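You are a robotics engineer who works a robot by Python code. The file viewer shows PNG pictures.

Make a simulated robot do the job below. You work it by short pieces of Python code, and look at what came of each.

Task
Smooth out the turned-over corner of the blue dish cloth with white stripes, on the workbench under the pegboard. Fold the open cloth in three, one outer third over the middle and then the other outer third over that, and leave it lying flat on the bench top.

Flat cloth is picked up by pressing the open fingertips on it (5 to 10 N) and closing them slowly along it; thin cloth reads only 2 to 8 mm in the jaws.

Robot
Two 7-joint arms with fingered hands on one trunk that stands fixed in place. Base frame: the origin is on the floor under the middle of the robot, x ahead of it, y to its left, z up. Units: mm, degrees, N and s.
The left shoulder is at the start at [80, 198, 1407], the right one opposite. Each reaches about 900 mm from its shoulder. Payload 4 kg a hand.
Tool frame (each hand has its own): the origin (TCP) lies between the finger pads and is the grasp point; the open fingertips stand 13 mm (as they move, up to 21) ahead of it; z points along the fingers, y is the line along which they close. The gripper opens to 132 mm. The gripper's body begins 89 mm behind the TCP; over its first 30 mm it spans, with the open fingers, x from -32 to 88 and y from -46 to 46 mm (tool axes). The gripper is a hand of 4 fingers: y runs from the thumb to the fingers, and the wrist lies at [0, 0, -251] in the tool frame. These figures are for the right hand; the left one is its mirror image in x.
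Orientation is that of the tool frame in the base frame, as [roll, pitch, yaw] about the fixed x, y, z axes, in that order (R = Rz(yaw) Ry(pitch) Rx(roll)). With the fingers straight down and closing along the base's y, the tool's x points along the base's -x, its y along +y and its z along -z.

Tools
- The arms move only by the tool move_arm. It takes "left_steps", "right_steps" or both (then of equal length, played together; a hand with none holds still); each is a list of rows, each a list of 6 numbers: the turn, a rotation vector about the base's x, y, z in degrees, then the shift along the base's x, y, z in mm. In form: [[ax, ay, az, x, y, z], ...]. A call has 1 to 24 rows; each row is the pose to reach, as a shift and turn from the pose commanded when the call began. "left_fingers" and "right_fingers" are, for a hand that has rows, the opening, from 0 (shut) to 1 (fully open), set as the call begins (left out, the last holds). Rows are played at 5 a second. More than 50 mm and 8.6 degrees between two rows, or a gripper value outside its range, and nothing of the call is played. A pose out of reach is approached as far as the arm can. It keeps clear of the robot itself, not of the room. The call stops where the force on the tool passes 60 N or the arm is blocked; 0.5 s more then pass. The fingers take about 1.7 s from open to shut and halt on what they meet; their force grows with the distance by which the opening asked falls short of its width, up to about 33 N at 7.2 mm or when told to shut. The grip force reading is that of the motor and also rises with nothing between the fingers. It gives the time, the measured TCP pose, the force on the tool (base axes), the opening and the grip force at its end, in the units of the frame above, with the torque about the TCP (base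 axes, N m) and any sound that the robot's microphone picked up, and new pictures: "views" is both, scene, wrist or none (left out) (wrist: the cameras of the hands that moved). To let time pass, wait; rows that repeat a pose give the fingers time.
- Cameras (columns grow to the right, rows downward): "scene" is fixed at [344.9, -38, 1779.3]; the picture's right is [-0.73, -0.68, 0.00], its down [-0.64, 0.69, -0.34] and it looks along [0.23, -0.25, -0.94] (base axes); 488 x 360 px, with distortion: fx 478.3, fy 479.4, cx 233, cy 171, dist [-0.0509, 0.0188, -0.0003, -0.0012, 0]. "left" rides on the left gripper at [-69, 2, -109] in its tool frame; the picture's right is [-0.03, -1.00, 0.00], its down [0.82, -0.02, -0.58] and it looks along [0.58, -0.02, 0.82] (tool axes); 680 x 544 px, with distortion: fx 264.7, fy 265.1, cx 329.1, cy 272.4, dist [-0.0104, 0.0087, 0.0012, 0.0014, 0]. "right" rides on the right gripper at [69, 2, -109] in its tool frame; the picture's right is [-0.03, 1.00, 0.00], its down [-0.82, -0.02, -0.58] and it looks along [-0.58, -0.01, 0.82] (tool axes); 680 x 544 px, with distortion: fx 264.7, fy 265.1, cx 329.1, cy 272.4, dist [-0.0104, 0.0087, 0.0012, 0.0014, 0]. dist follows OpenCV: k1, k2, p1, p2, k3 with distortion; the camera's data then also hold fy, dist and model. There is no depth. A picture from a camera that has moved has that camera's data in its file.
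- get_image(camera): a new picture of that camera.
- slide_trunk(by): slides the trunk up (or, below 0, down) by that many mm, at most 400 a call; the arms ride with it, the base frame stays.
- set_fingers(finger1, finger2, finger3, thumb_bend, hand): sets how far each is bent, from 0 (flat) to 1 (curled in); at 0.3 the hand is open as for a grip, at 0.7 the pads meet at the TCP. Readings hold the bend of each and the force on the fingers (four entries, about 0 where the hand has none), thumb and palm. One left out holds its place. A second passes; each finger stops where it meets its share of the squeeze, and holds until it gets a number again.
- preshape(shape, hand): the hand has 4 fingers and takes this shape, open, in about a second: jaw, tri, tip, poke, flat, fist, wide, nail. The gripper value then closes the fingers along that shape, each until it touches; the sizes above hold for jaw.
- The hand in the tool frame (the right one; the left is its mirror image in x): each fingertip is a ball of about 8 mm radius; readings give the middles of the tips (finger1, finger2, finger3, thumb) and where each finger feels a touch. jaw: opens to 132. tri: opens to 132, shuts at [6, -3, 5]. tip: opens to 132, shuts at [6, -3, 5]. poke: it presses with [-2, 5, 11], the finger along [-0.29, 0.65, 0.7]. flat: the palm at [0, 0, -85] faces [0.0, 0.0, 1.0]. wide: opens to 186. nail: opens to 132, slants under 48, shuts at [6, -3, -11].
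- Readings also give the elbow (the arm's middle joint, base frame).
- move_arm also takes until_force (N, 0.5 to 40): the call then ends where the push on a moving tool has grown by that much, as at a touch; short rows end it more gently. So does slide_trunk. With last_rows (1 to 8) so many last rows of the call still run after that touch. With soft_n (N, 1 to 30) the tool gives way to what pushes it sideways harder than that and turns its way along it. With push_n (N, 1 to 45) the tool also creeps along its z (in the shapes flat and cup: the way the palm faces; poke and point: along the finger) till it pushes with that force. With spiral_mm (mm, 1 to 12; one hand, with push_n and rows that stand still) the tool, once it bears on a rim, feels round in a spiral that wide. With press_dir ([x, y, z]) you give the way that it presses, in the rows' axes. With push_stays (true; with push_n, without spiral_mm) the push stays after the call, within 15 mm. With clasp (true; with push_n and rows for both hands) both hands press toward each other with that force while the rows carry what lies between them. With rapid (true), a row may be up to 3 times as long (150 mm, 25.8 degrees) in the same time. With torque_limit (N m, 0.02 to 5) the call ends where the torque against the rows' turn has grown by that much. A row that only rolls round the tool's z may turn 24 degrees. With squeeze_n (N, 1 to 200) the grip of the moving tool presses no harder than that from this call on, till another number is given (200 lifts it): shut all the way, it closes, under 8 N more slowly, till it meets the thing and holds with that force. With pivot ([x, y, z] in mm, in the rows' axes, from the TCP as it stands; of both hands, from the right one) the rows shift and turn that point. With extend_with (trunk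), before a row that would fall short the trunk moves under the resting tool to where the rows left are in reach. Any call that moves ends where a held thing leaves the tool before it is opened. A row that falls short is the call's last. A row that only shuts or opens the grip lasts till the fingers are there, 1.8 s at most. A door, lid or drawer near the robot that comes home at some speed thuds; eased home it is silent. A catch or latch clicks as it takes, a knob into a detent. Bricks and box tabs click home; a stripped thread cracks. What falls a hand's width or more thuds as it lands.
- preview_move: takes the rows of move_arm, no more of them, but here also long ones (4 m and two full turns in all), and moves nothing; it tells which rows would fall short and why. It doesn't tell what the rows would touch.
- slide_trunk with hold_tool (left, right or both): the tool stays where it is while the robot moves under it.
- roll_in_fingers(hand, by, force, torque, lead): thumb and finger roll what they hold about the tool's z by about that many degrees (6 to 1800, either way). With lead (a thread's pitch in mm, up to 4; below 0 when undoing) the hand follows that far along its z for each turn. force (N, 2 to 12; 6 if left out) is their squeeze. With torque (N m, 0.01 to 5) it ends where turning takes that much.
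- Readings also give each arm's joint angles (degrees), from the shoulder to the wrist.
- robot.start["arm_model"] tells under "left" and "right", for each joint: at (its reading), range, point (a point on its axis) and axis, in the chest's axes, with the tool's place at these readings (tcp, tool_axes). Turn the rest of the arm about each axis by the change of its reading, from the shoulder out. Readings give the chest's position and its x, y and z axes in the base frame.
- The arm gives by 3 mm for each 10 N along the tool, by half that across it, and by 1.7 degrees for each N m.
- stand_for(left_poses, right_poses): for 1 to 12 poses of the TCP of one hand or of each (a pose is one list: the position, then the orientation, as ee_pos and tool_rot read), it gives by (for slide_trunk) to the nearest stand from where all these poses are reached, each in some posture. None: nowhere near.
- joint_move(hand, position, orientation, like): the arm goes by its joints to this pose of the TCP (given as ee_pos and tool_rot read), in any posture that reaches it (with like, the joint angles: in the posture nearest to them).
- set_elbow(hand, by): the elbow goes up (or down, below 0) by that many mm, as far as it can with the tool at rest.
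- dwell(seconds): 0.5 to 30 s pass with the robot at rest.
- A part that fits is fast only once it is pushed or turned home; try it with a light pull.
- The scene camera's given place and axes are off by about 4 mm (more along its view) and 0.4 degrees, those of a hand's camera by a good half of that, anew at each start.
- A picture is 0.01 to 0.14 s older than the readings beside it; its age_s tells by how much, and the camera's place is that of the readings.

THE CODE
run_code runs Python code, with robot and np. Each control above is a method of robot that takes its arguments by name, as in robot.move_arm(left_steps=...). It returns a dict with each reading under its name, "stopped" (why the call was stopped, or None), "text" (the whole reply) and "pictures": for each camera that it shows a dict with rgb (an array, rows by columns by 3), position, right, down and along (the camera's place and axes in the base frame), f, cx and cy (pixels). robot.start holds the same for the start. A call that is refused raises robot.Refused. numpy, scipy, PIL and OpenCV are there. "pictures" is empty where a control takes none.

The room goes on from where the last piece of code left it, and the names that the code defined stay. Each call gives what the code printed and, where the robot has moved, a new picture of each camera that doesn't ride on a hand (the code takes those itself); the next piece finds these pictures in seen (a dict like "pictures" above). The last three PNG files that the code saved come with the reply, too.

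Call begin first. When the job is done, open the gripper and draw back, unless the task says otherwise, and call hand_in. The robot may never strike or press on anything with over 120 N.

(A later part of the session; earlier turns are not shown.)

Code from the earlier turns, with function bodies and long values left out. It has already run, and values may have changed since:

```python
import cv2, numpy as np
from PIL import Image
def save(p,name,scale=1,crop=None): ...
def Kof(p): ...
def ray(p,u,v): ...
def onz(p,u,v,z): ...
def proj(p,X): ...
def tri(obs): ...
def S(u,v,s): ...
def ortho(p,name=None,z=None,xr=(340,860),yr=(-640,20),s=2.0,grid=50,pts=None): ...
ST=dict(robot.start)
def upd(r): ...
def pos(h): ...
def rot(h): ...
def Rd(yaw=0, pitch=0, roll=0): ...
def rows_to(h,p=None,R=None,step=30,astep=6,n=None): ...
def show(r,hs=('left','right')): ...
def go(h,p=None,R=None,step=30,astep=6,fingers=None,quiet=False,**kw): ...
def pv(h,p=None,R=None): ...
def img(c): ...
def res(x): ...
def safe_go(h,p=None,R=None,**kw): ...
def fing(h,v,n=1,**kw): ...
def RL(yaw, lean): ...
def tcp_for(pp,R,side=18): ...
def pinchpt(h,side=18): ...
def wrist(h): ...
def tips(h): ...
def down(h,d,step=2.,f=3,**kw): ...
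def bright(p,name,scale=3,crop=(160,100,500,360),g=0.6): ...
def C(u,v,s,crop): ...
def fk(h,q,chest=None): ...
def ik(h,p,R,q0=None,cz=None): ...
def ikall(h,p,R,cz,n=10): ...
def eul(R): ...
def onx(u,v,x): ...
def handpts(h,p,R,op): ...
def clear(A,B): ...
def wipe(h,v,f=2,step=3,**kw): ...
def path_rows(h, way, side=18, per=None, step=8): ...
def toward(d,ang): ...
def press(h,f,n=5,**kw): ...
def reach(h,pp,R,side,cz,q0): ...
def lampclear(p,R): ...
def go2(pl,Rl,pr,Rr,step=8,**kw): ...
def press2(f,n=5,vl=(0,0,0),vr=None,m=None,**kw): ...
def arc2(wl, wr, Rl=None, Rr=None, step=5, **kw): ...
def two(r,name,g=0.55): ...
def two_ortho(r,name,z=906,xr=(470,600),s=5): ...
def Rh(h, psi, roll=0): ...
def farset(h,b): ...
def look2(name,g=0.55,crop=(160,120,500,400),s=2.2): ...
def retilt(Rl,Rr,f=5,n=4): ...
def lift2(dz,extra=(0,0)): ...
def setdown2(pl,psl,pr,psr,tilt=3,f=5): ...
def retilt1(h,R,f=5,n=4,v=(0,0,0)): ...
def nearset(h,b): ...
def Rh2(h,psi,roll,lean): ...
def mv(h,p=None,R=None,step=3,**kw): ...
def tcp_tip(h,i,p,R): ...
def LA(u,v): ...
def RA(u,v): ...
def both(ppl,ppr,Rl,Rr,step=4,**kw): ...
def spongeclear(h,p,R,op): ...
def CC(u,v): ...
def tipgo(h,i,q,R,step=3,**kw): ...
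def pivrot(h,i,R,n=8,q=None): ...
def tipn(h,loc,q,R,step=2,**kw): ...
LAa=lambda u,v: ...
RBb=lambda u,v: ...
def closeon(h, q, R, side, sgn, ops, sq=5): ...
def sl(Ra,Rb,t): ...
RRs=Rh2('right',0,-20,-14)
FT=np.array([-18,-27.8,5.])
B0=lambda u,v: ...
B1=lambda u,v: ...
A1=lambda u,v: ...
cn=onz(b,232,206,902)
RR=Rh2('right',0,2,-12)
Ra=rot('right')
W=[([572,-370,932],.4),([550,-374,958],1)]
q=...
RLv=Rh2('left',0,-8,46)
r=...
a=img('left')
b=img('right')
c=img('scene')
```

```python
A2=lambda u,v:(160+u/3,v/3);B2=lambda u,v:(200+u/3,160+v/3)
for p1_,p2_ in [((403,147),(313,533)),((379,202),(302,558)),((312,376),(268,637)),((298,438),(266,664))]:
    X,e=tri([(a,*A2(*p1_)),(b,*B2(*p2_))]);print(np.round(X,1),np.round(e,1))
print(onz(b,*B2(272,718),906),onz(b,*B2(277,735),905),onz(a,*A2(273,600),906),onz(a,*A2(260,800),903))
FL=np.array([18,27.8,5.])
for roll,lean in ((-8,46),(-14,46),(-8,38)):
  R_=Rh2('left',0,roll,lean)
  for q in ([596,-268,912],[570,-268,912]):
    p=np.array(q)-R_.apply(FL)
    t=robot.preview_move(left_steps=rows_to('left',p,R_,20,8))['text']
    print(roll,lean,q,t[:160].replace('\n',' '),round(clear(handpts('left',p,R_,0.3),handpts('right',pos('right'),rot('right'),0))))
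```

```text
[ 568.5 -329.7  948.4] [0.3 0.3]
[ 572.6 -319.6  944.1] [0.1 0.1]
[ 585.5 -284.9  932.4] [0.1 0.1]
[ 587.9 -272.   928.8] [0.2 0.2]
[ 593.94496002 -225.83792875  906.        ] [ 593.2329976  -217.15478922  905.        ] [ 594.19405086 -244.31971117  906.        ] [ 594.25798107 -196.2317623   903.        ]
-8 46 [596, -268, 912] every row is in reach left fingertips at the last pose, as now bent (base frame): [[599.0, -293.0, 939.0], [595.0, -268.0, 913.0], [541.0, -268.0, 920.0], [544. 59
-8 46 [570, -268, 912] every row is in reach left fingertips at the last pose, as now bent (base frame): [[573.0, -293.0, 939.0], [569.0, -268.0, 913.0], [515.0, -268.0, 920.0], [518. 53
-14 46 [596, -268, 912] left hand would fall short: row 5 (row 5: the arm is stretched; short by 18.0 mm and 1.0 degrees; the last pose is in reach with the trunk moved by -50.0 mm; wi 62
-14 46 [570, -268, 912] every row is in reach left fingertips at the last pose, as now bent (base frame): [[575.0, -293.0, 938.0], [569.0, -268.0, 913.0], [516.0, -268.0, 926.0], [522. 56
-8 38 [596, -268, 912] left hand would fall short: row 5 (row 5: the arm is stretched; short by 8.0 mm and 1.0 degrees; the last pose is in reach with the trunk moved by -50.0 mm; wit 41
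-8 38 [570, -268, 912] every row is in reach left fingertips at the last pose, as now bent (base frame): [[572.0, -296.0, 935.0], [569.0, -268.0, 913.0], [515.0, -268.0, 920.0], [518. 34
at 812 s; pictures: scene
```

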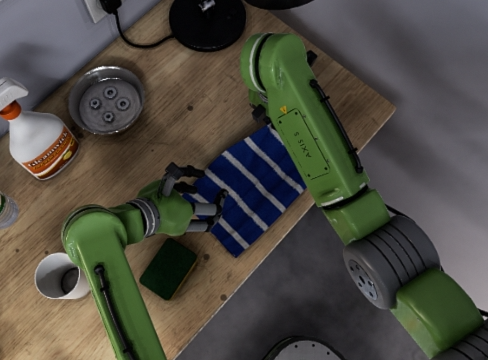

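```python
RLz=Rh2('left',0,-10,46)
r=fing('left',0.45,n=4)
r=upd(robot.set_fingers(hand='left',finger1=0.3))
FL=np.array([18.3,37.6,5.])
q0=np.array([604,-260,945]);q1=np.array([604,-260,913])
for q in (q0,q1):
    print(robot.preview_move(left_steps=rows_to('left',q-RLz.apply(FL),RLz,20,8))['text'][:330])
tipn('left',FL,[604,-215,950],RLz,step=8)
tipn('left',FL,q0,RLz,step=6)
tipn('left',FL,q1,RLz,step=3,until_force=2)
print(np.round(tips('left'),1))
i1=[img('left')['rgb'][100:400,200:500]];i2=[img('right')['rgb'][220:440,240:460]]
tipn('left',FL,[579,-260,912.5],RLz,step=2)
i1.append(img('left')['rgb'][100:400,200:500]);i2.append(img('right')['rgb'][220:440,240:460])
for nm,ii,s in (('a.png',i1,2.5),('b.png',i2,3.4)):
    im=cv2.resize(np.hstack(ii),None,fx=s,fy=s,interpolation=cv2.INTER_CUBIC)
    Image.fromarray((255*(im/255.)**0.55).astype(np.uint8)).save(nm)
```

```text
every row is in reach
left fingertips at the last pose, as now bent (base frame): [[631.0, -286.0, 966.0], [604.0, -260.0, 946.0], [530.0, -260.0, 959.0], [535.0, -285.0, 984.0]]
every row is in reach
left fingertips at the last pose, as now bent (base frame): [[633.0, -286.0, 934.0], [604.0, -260.0, 914.0], [530.0, -260.0, 927.0], [535.0, -285.0, 952.0]]
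[ 604.3 -214.4  951.5] [-0.8, 0.6, 0.3] [0.1, 0.1, 0.0, 0.0, 0.1, 0.0]
[ 605.1 -260.1  942.6] [0.6, 0.5, -1.0] [0.0, 0.0, 0.1, 0.0, 0.1, 0.0]
[ 604.4 -261.   914.3] [0.3, -0.6, -0.1] [0.0, 0.0, 0.1, 0.1, 0.1, 0.1]
[[ 644.8 -285.6  934. ]
 [ 603.6 -261.6  915. ]
 [ 529.8 -260.3  927.4]
 [ 535.4 -285.8  952.9]]
[ 577.8 -260.   912. ] [0.1, 0.6, 0.8] [0.1, 0.0, 0.0, 0.1, 0.0, 0.0]
at 830 s; pictures: scene, a.png, b.png
```

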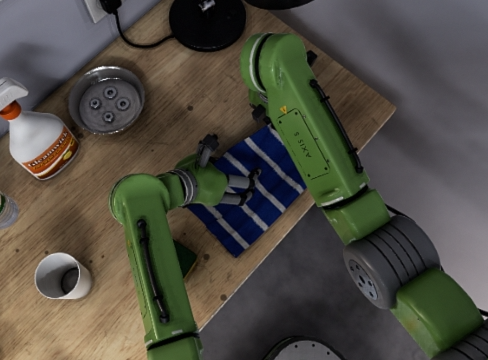

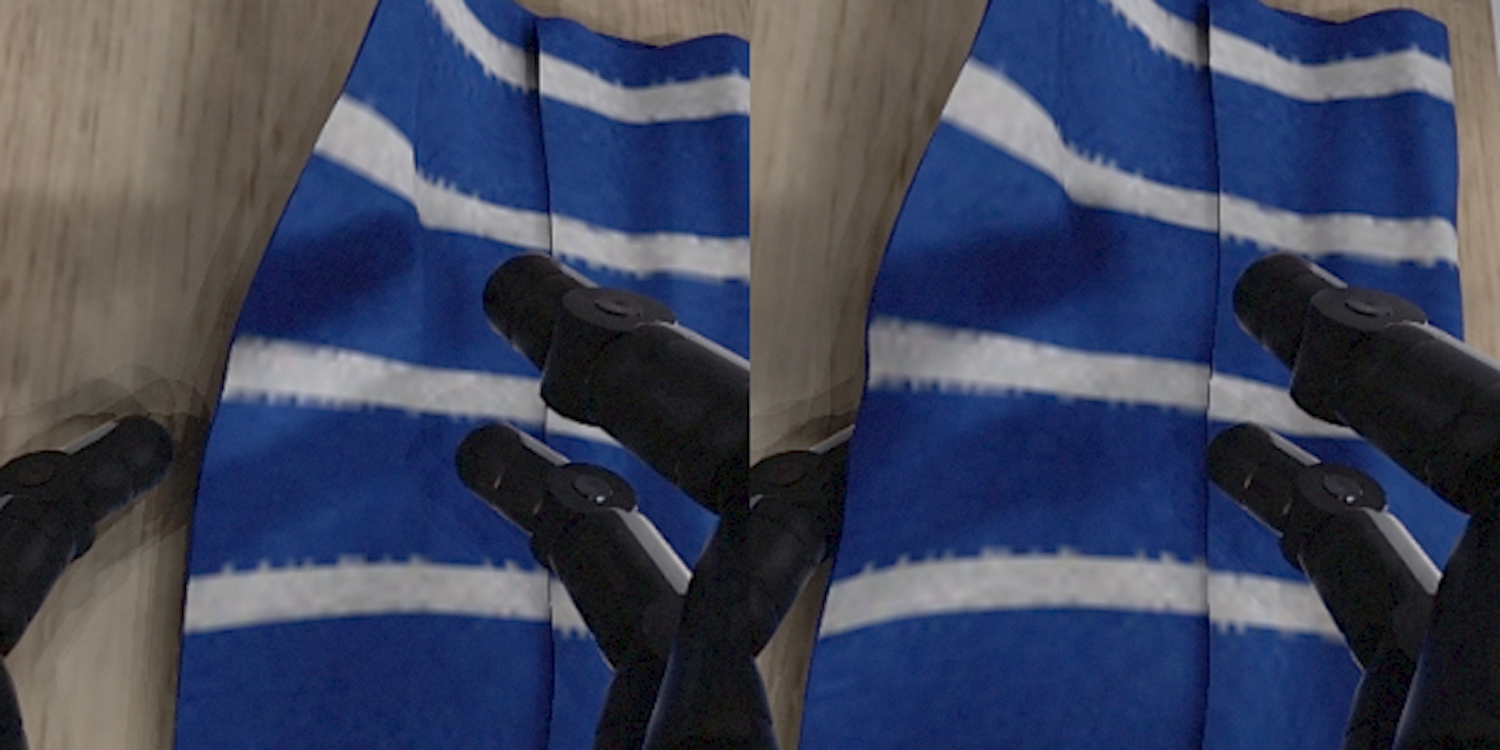

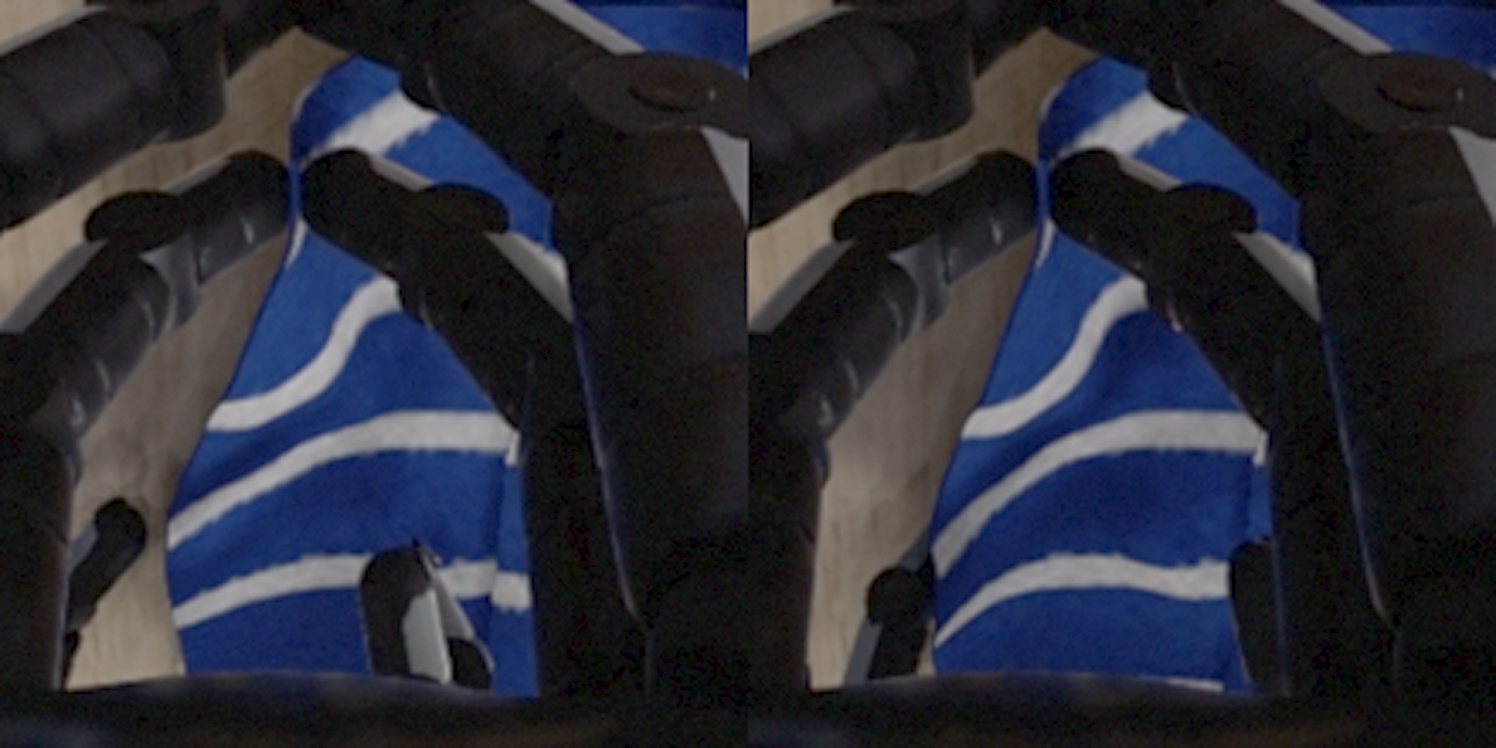

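```python
sc=spongeclear('left',np.array([580,-158,912])-RLz.apply(FL),RLz,0.45);print(sc)
tipn('left',FL,[580,-222,912],RLz,step=3)
i1=[img('left')['rgb'][130:430,200:500]]
tipn('left',FL,[580,-185,912],RLz,step=3)
a=img('left');i1.append(a['rgb'][130:430,200:500])
im=cv2.resize(np.hstack(i1),None,fx=2.5,fy=2.5,interpolation=cv2.INTER_CUBIC)
Image.fromarray((255*(im/255.)**0.55).astype(np.uint8)).save('a.png')
```

```text
18.1
[ 580.  -222.   912.3] [0.0, 0.1, 0.4] [0.0, 0.0, 0.1, 0.0, 0.1, 0.0]
[ 580.5 -183.1  912.8] [0.4, -0.1, -0.5] [0.0, 0.0, 0.1, 0.0, 0.1, 0.0]
at 839 s; pictures: scene, a.png
```

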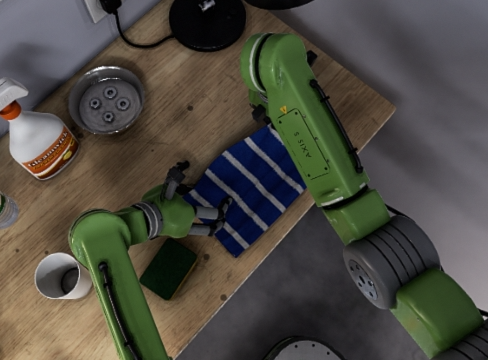

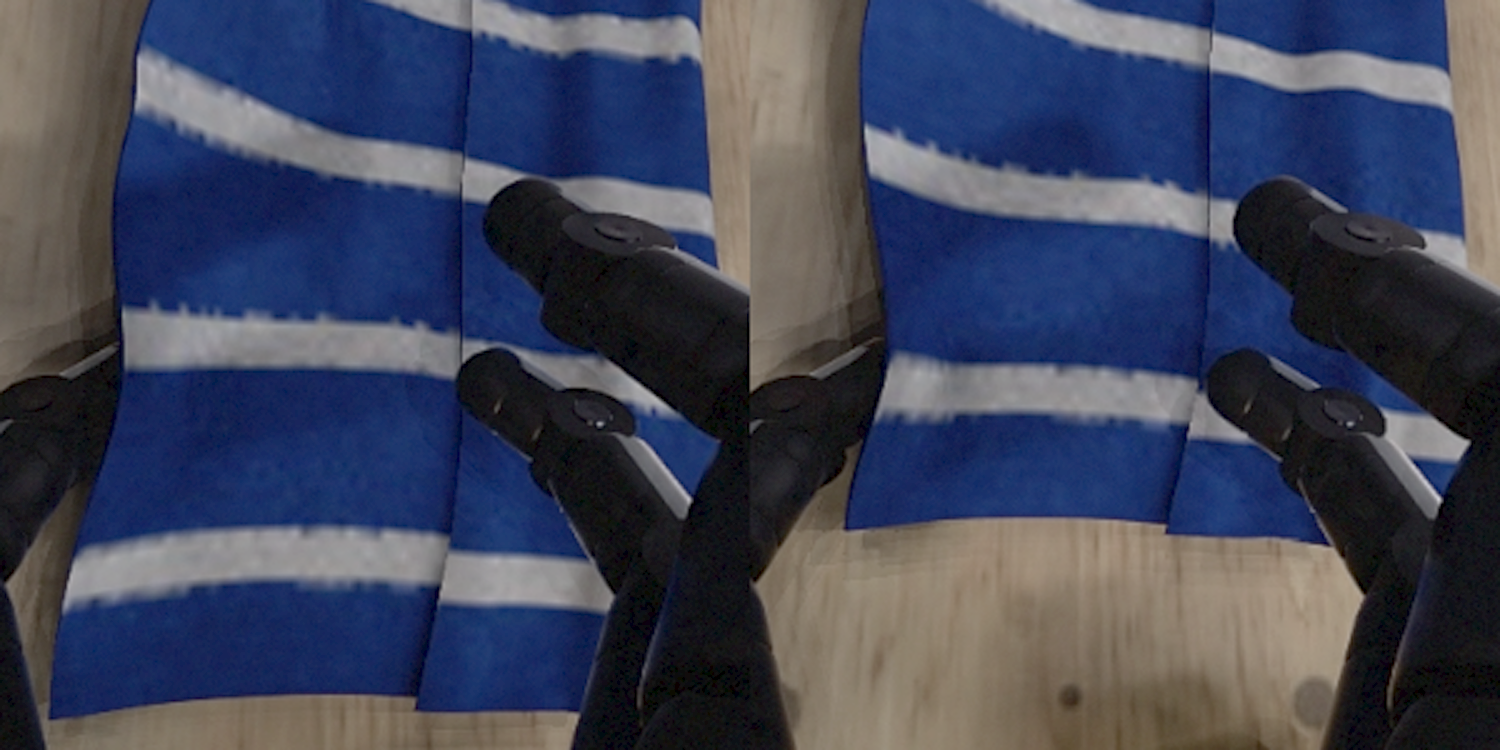

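```python
tipn('left',FL,[577,-167,912.5],RLz,step=2)
a=img('left');bright(a,'a.png',scale=4,crop=(190,170,450,380),g=0.55)
print(proj(a,tips('left')[1:2]))
```

```text
[ 575.8 -166.9  912. ] [-0.1, 0.2, -0.1] [0.1, 0.0, 0.0, 0.0, 0.1, 0.1]
[[259.73427472 281.37997179]]
at 843 s; pictures: scene, a.png
```

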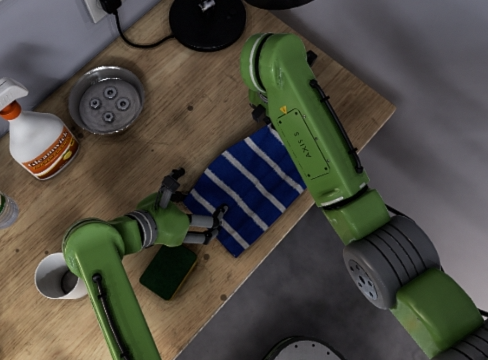

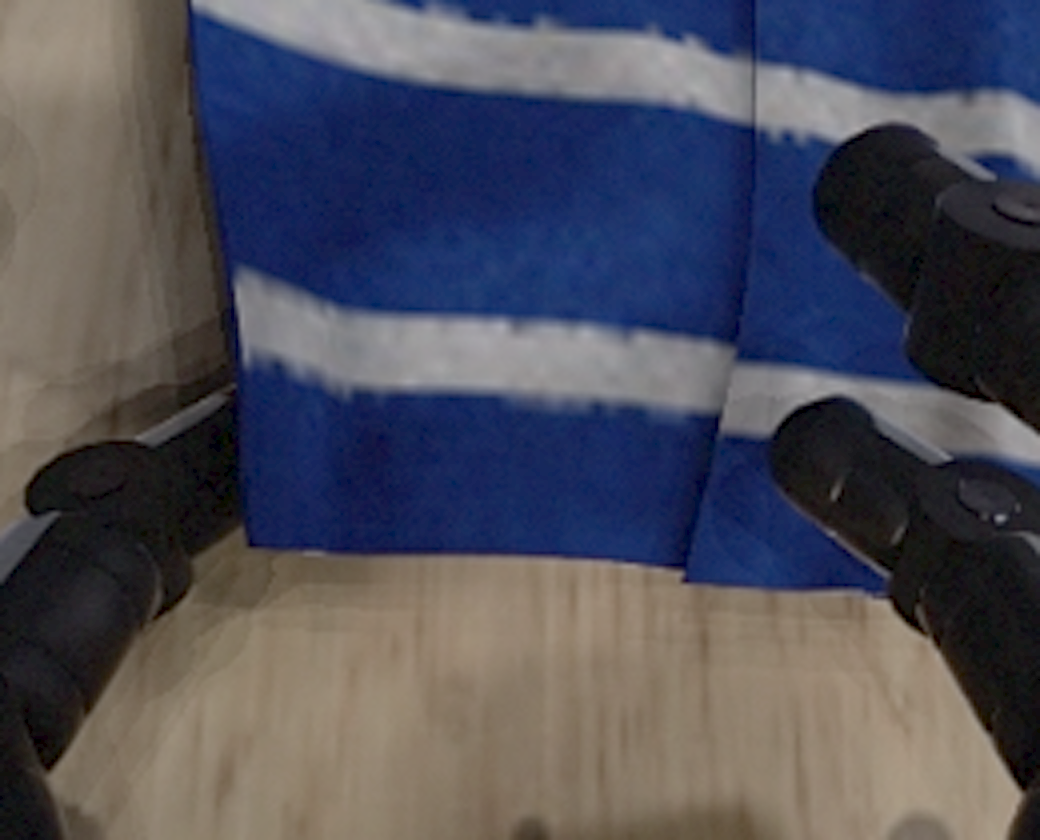

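```python
r=closeon('left',[577,-167,914.5],RLz,18,+1,[0.39,0.33,0.27,0.21,0.15,0.10,0.05,0.0])
r=look2('a.png')
print(ST['left_gripper_force'],pinchpt('left'),pinchpt('right',-18))
```

```text
0.39 None [[578.6, -167.4, 914.4], [510.6, -166.8, 925.7]] 58.8
0.33 None [[575.0, -168.1, 914.9], [519.8, -168.4, 924.8]] 43.6
0.27 None [[576.8, -166.8, 913.5], [525.8, -167.5, 922.8]] 35.8
0.21 None [[575.5, -166.8, 916.6], [535.8, -166.8, 923.6]] 28.8
0.15 None [[577.8, -166.6, 914.0], [542.7, -166.8, 919.6]] 19.2
0.1 None [[577.7, -165.6, 915.9], [552.5, -167.3, 920.0]] 12.5
0.05 None [[573.8, -166.6, 916.4], [555.3, -166.4, 919.9]] 6.3
0.0 None [[572.5, -170.0, 911.2], [557.0, -169.0, 914.4]] 0.1
5.1 [ 566.06991221 -167.60669336  914.53449096] [ 550.20188769 -374.00436525  958.72714918]
at 855 s; pictures: scene, a.png
```

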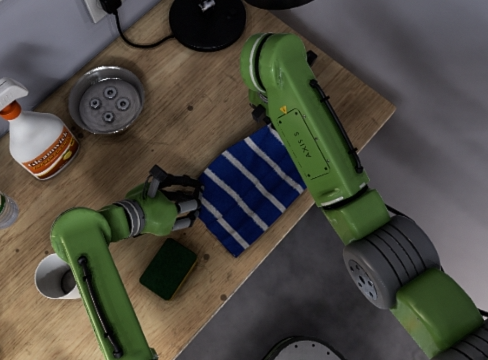

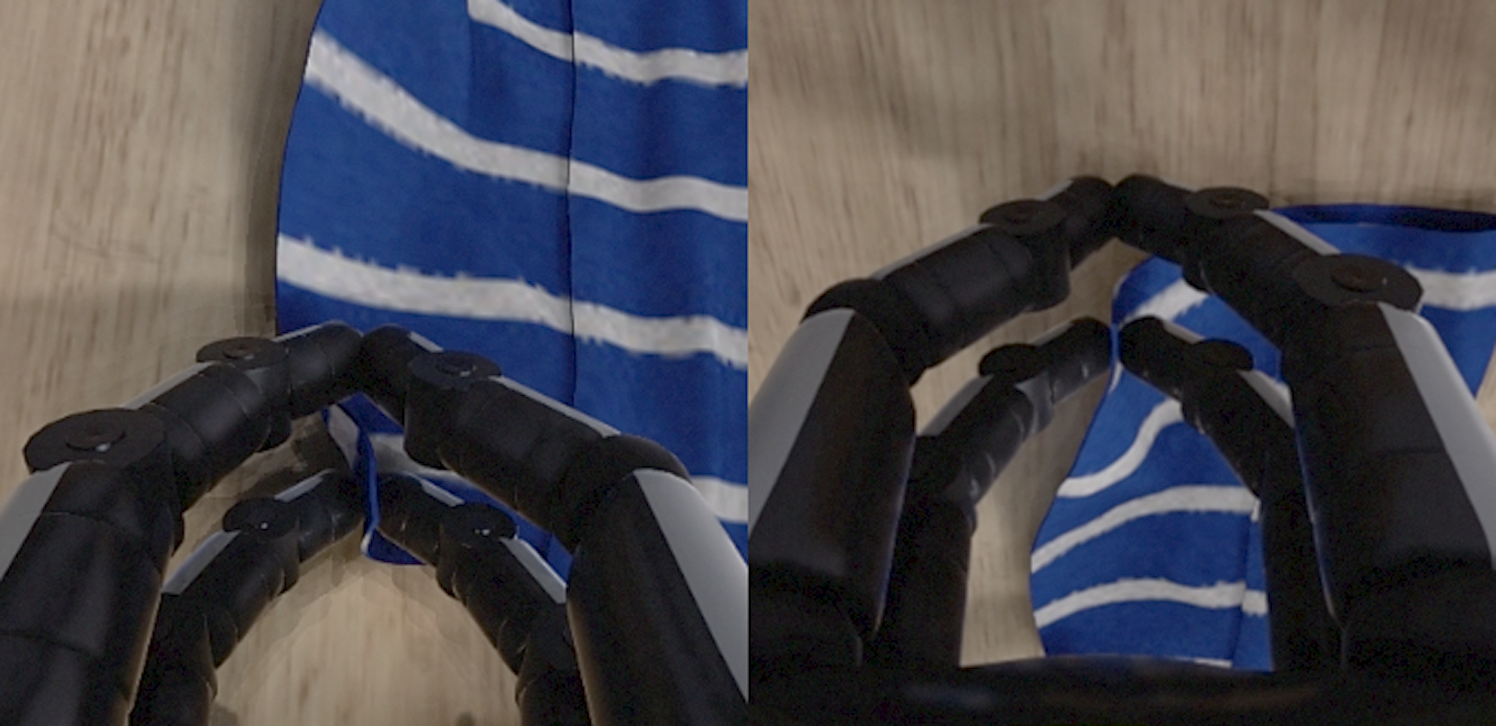

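```python
RLm=Rh2('left',2,0,34);RRm=Rh2('right',2,8,-14)
print(lampclear(tcp_for([548,-376,955],RRm,-18),RRm))
r=both([558,-162,935],[549,-375,957],sl(rot('left'),RLm,.5),sl(rot('right'),RRm,.6),step=4)
r=both([540,-158,955],[546,-376,956],RLm,RRm,step=4)
c=img('scene');ortho(c,'c.png',z=902,xr=(380,650),yr=(-450,-100),s=2.6,grid=50)
r=look2('a.png')
ortho(r['pictures']['left'],'b.png',z=905,xr=(400,560),yr=(-400,-120),s=4,grid=20);
```

```text
47
None [ 557.2 -161.6  934.7] [ 549.3 -375.7  956.7] [0.1, 0.7, 1.6] [0.0, 0.0, -0.1] 0.1 0.1
None [ 539.1 -157.   954.7] [ 546.7 -375.4  955.6] [0.6, -0.1, -0.4] [-0.1, 0.4, 0.1] 0.1 0.1
at 863 s; pictures: scene, c.png, a.png, b.png
```

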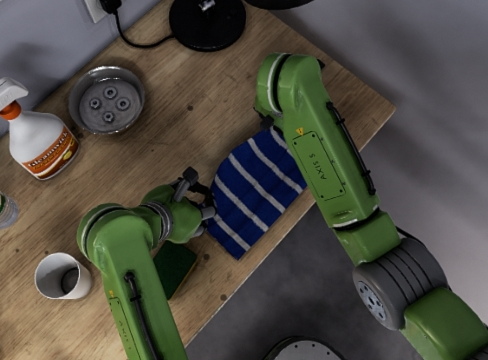

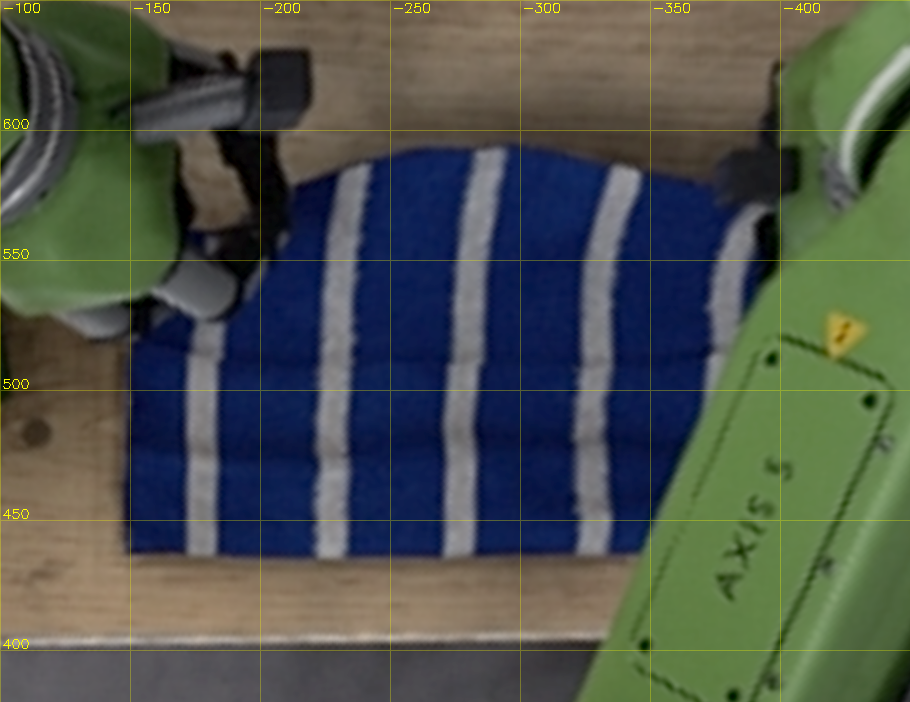

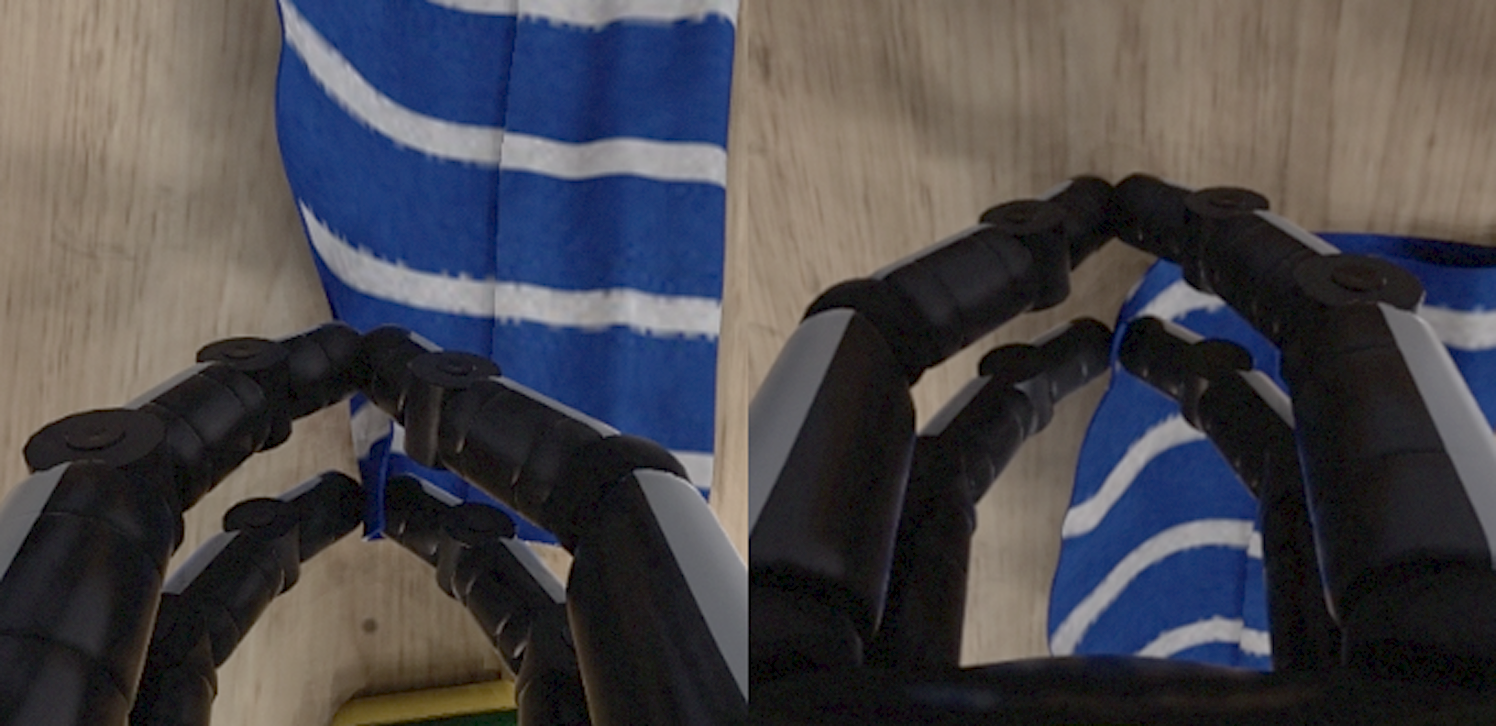

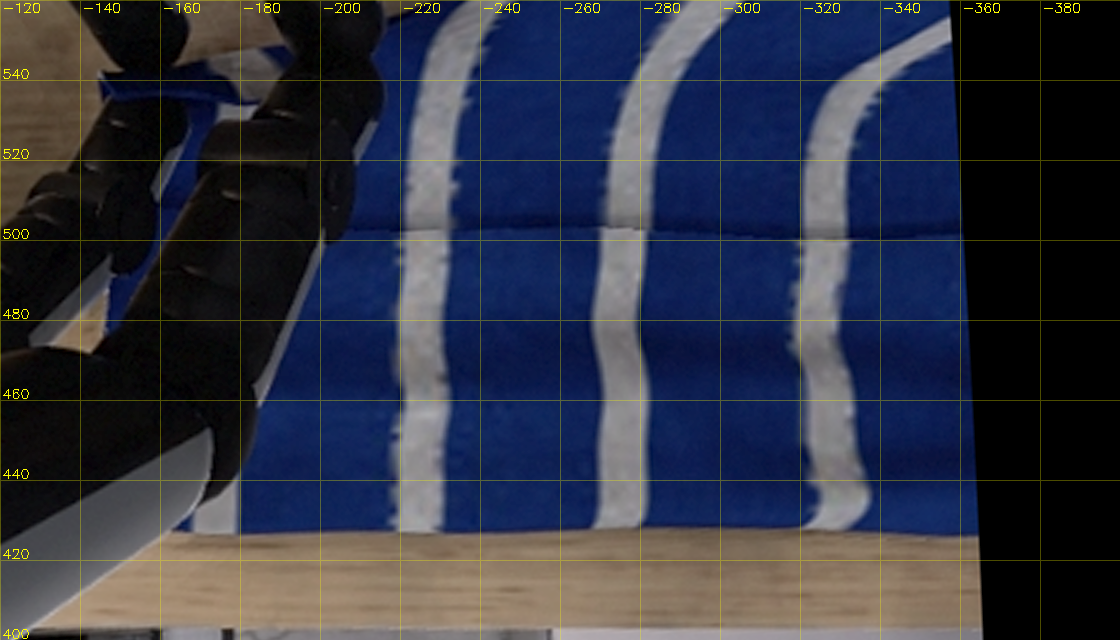

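```python
yl,yr=-157,-376
for k in range(5):
    yl+=1.5;yr-=1.5
    r=both([536,yl,958],[540,yr,958],RLm,RRm,step=3)
    r=upd(robot.dwell(seconds=0.5))
    T=(r['right_ft_force'][1]-r['left_ft_force'][1])/2;print('T',T)
    if T>0.6: break
r=look2('a.png')
m=np.mean([img('left')['rgb'].astype(float) for k in range(3)],0)
im=cv2.resize(m[150:330,270:400],None,fx=6,fy=6,interpolation=cv2.INTER_CUBIC)
Image.fromarray((255*(np.clip(im,0,255)/255.)**0.45).astype(np.uint8)).save('b.png')
c=img('scene');ortho(c,'c.png',z=902,xr=(380,650),yr=(-450,-100),s=2.6,grid=50);
```

```text
None [ 536.5 -157.4  958.8] [ 538.5 -375.4  956.5] [0.1, -0.6, -0.3] [0.5, -0.6, -0.5] 0.1 0.1
T 0.15000000000000002
None [ 537.9 -153.8  958.9] [ 540.1 -379.5  959.4] [-0.1, -0.9, 0.5] [-0.1, 0.1, 0.6] 0.1 0.1
T 1.6
at 872 s; pictures: scene, a.png, b.png, c.png
```

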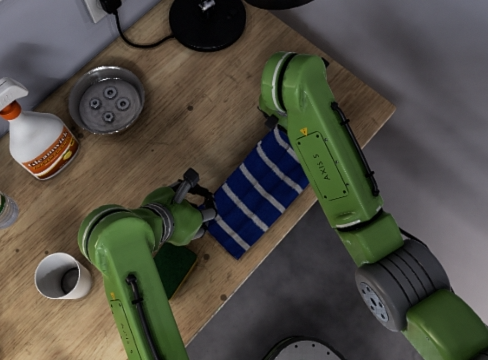

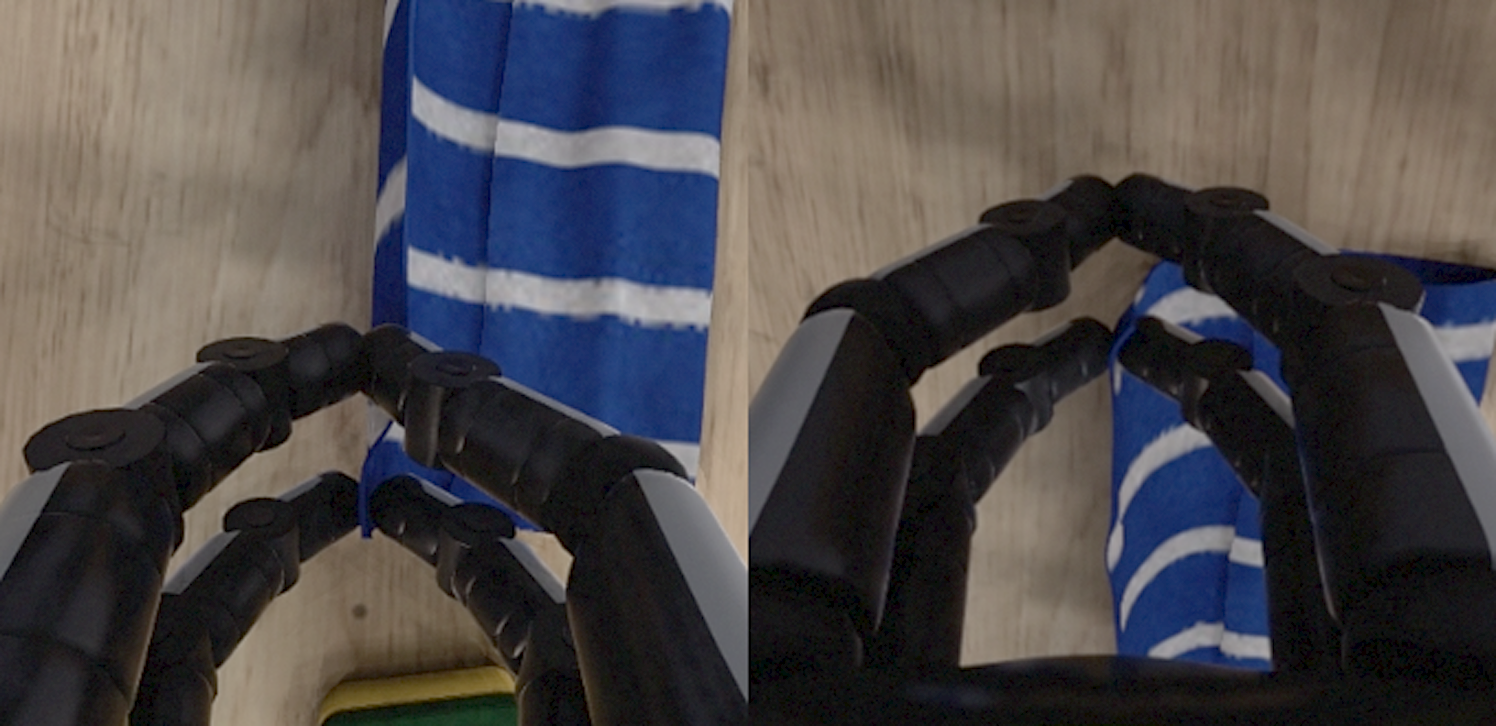

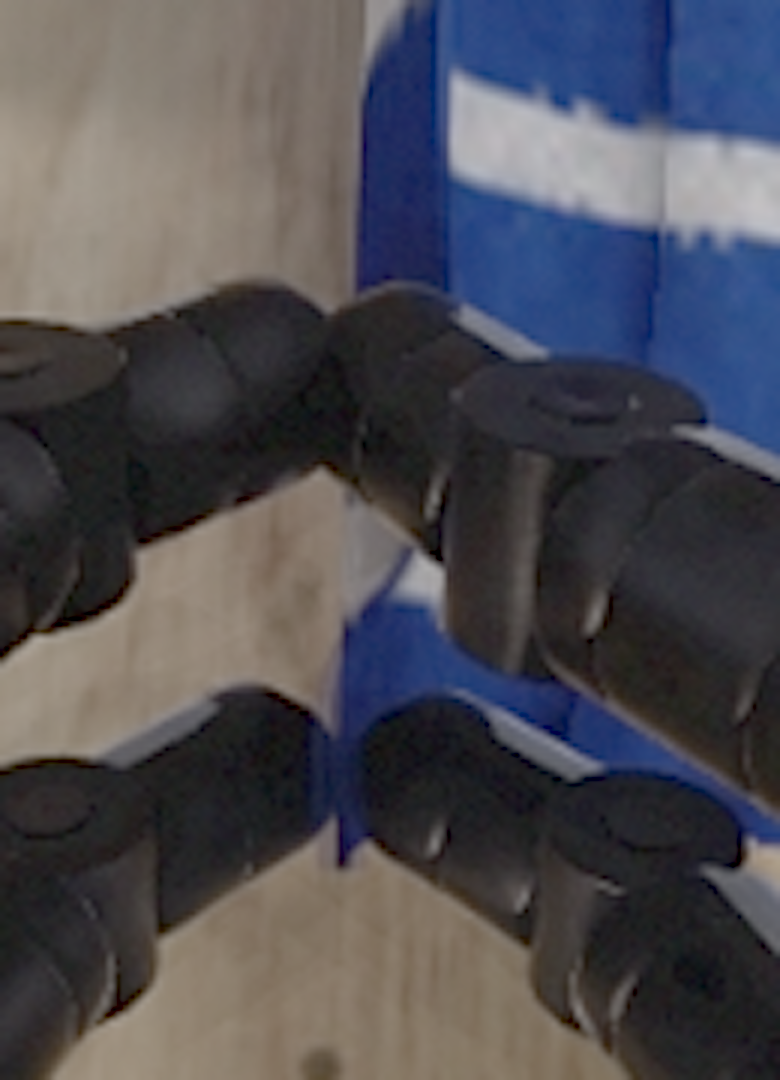

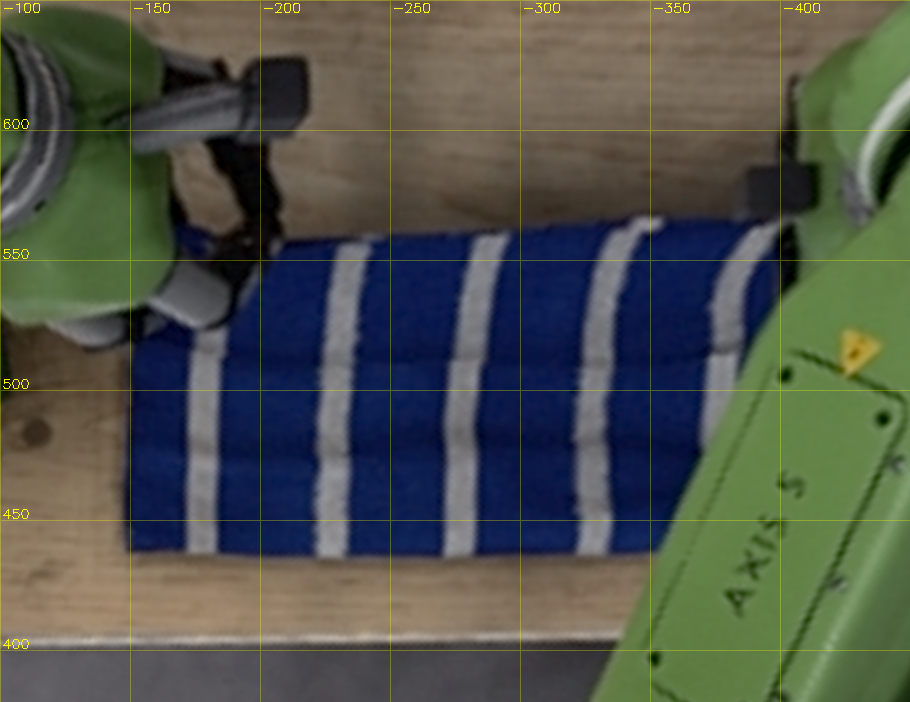

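```python
RLf=Rh2('left',0,25,26);RRf=Rh2('right',0,25,-14)
print(spongeclear('left',tcp_for([453,-157,926],RLf,18),RLf,0.2))
print(robot.preview_move(left_steps=rows_to('left',tcp_for([453,-157,926],RLf,18),RLf,n=8),right_steps=rows_to('right',tcp_for([453,-380,926],RRf,-18),RRf,n=8))['text'][:100])
for x,z,t in [(512,963,.25),(484,955,.55),(466,941,.8)]:
    r=both([x,-156.5,z],[x+1,-380.5,z],sl(RLm,RLf,t),sl(RRm,RRf,t),step=4)
c=img('scene');ortho(c,'c.png',z=905,xr=(380,650),yr=(-450,-100),s=2.6,grid=50)
r=look2('a.png')
ortho(r['pictures']['left'],'b.png',z=906,xr=(400,560),yr=(-400,-120),s=4,grid=20);
```

```text
36.3
every row is in reach
left fingertips at the last pose, as now bent (base frame): [[453.0, -190.0, 9
None [ 511.1 -155.   962.9] [ 514.9 -381.3  963.1] [0.1, -1.4, -0.4] [0.1, 1.3, -0.6] 0.1 0.1
None [ 484.2 -156.7  954.7] [ 481.2 -381.1  955.3] [-0.3, -0.3, 0.8] [-0.2, 0.6, -0.4] 0.1 0.1
None [ 466.2 -155.7  939.8] [ 469.4 -380.8  940.2] [0.2, 0.0, 0.0] [1.3, 0.4, 0.4] 0.1 0.1
at 884 s; pictures: scene, c.png, a.png, b.png
```

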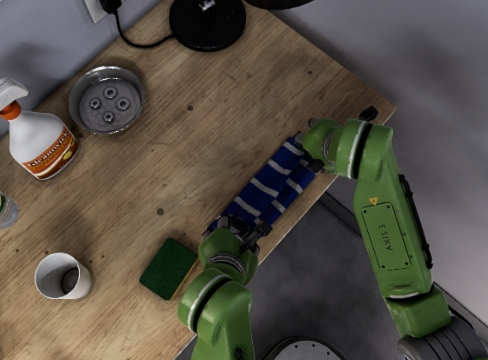

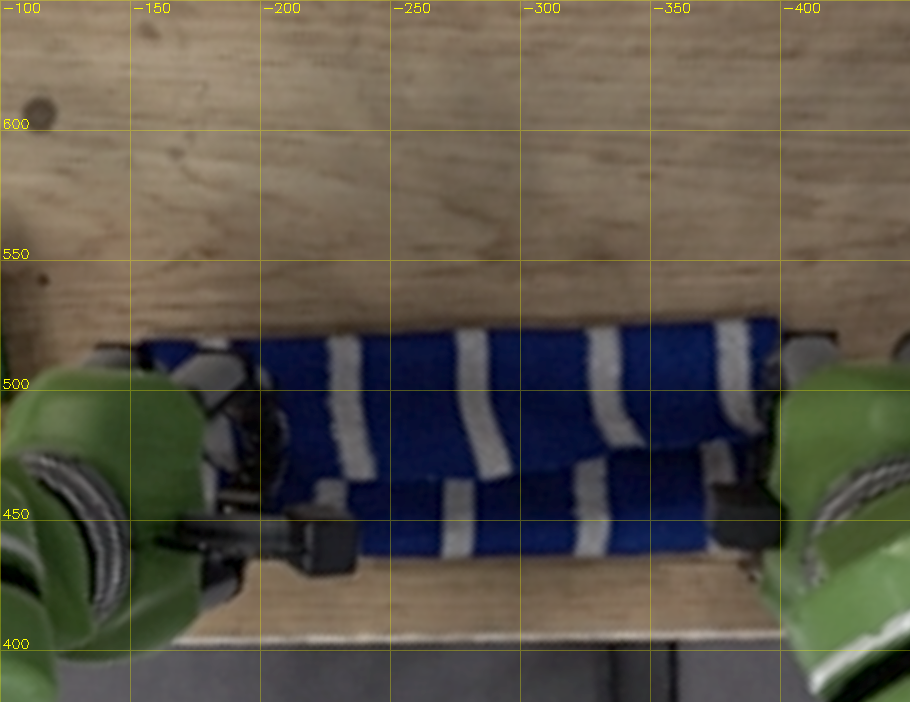

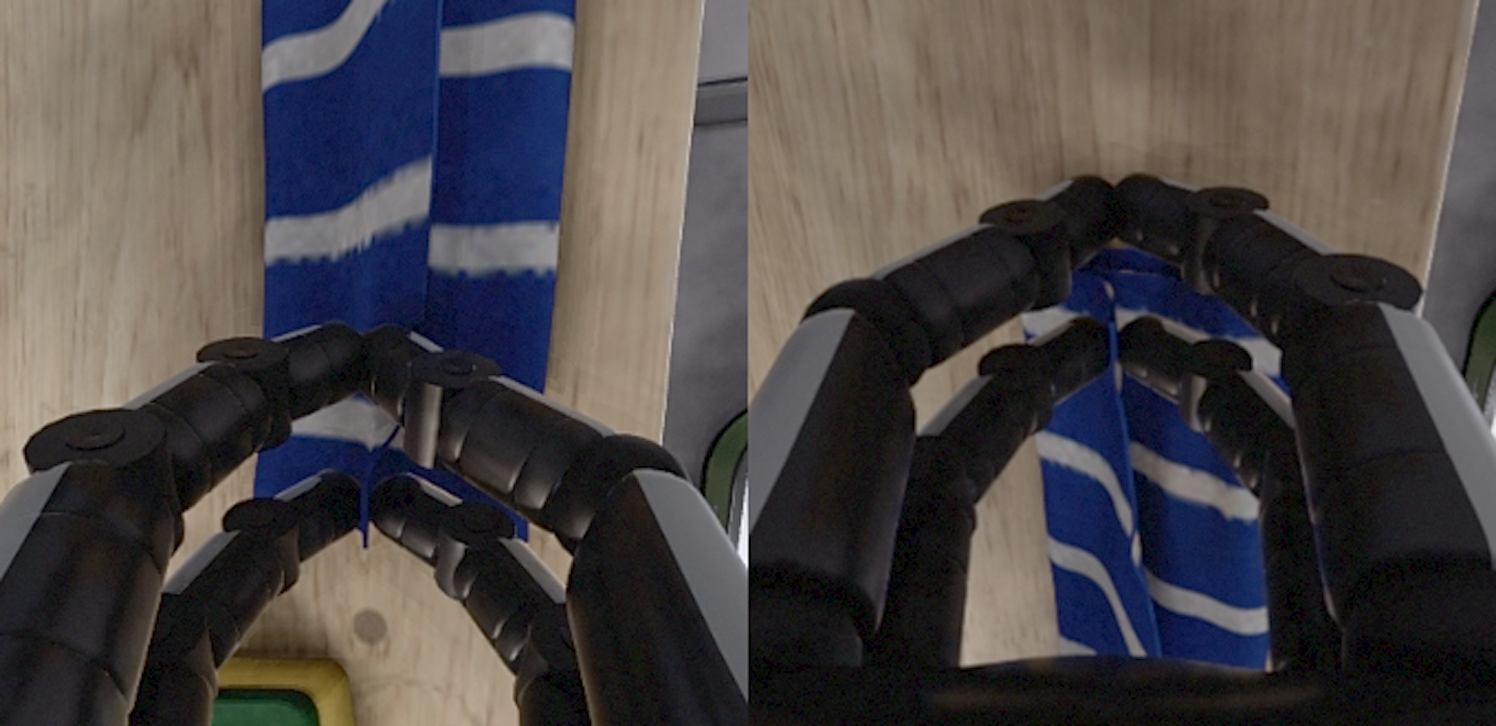

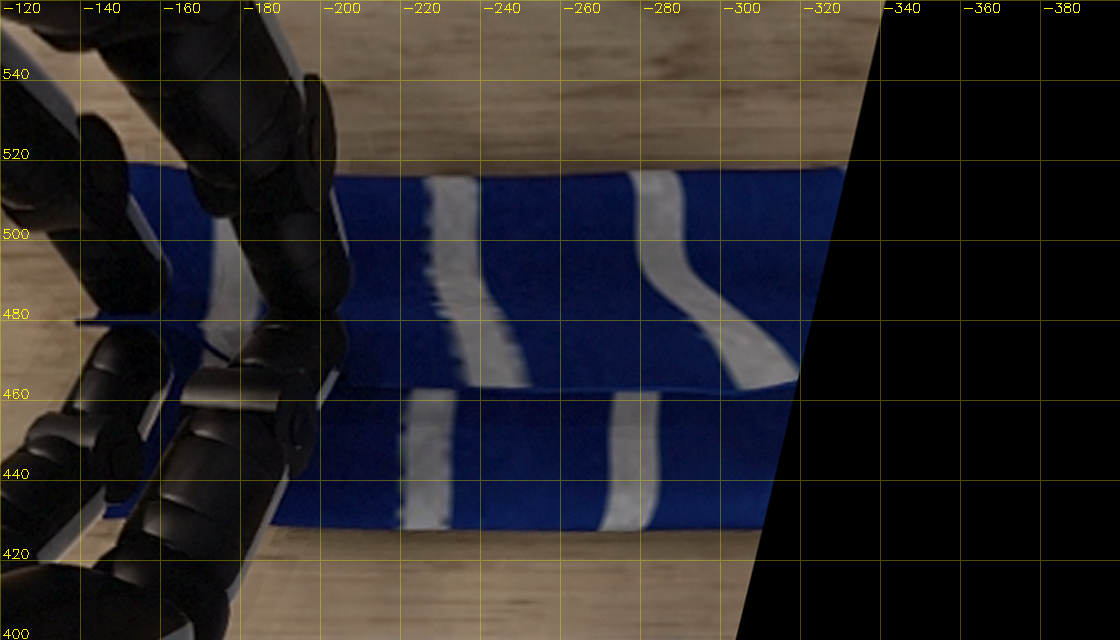

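```python
r=both([457,-156.5,932],[458,-380,932],RLf,RRf,step=3)
r=both([451,-157,926],[451,-379.5,926],RLf,RRf,step=2)
print(np.round(tips('left')[1:3],1),np.round(tips('right')[1:3],1))
c=img('scene');ortho(c,'c.png',z=905,xr=(380,650),yr=(-450,-100),s=2.6,grid=50)
r=look2('a.png')
two_ortho(r,'b.png',z=908,xr=(410,540))
```

```text
None [ 457.8 -158.1  932.1] [ 458.1 -379.5  933.6] [0.8, -0.7, -0.6] [0.1, 0.1, -0.8] 0.1 0.1
None [ 450.5 -156.1  926.7] [ 450.8 -380.2  925.3] [0.7, 0.0, 0.0] [0.8, 0.0, 0.8] 0.1 0.1
[[ 458.  -157.6  927.1]
 [ 443.4 -156.8  921. ]] [[ 445.2 -380.6  920.7]
 [ 459.5 -380.9  927. ]]
at 892 s; pictures: scene, c.png, a.png, b.png
```

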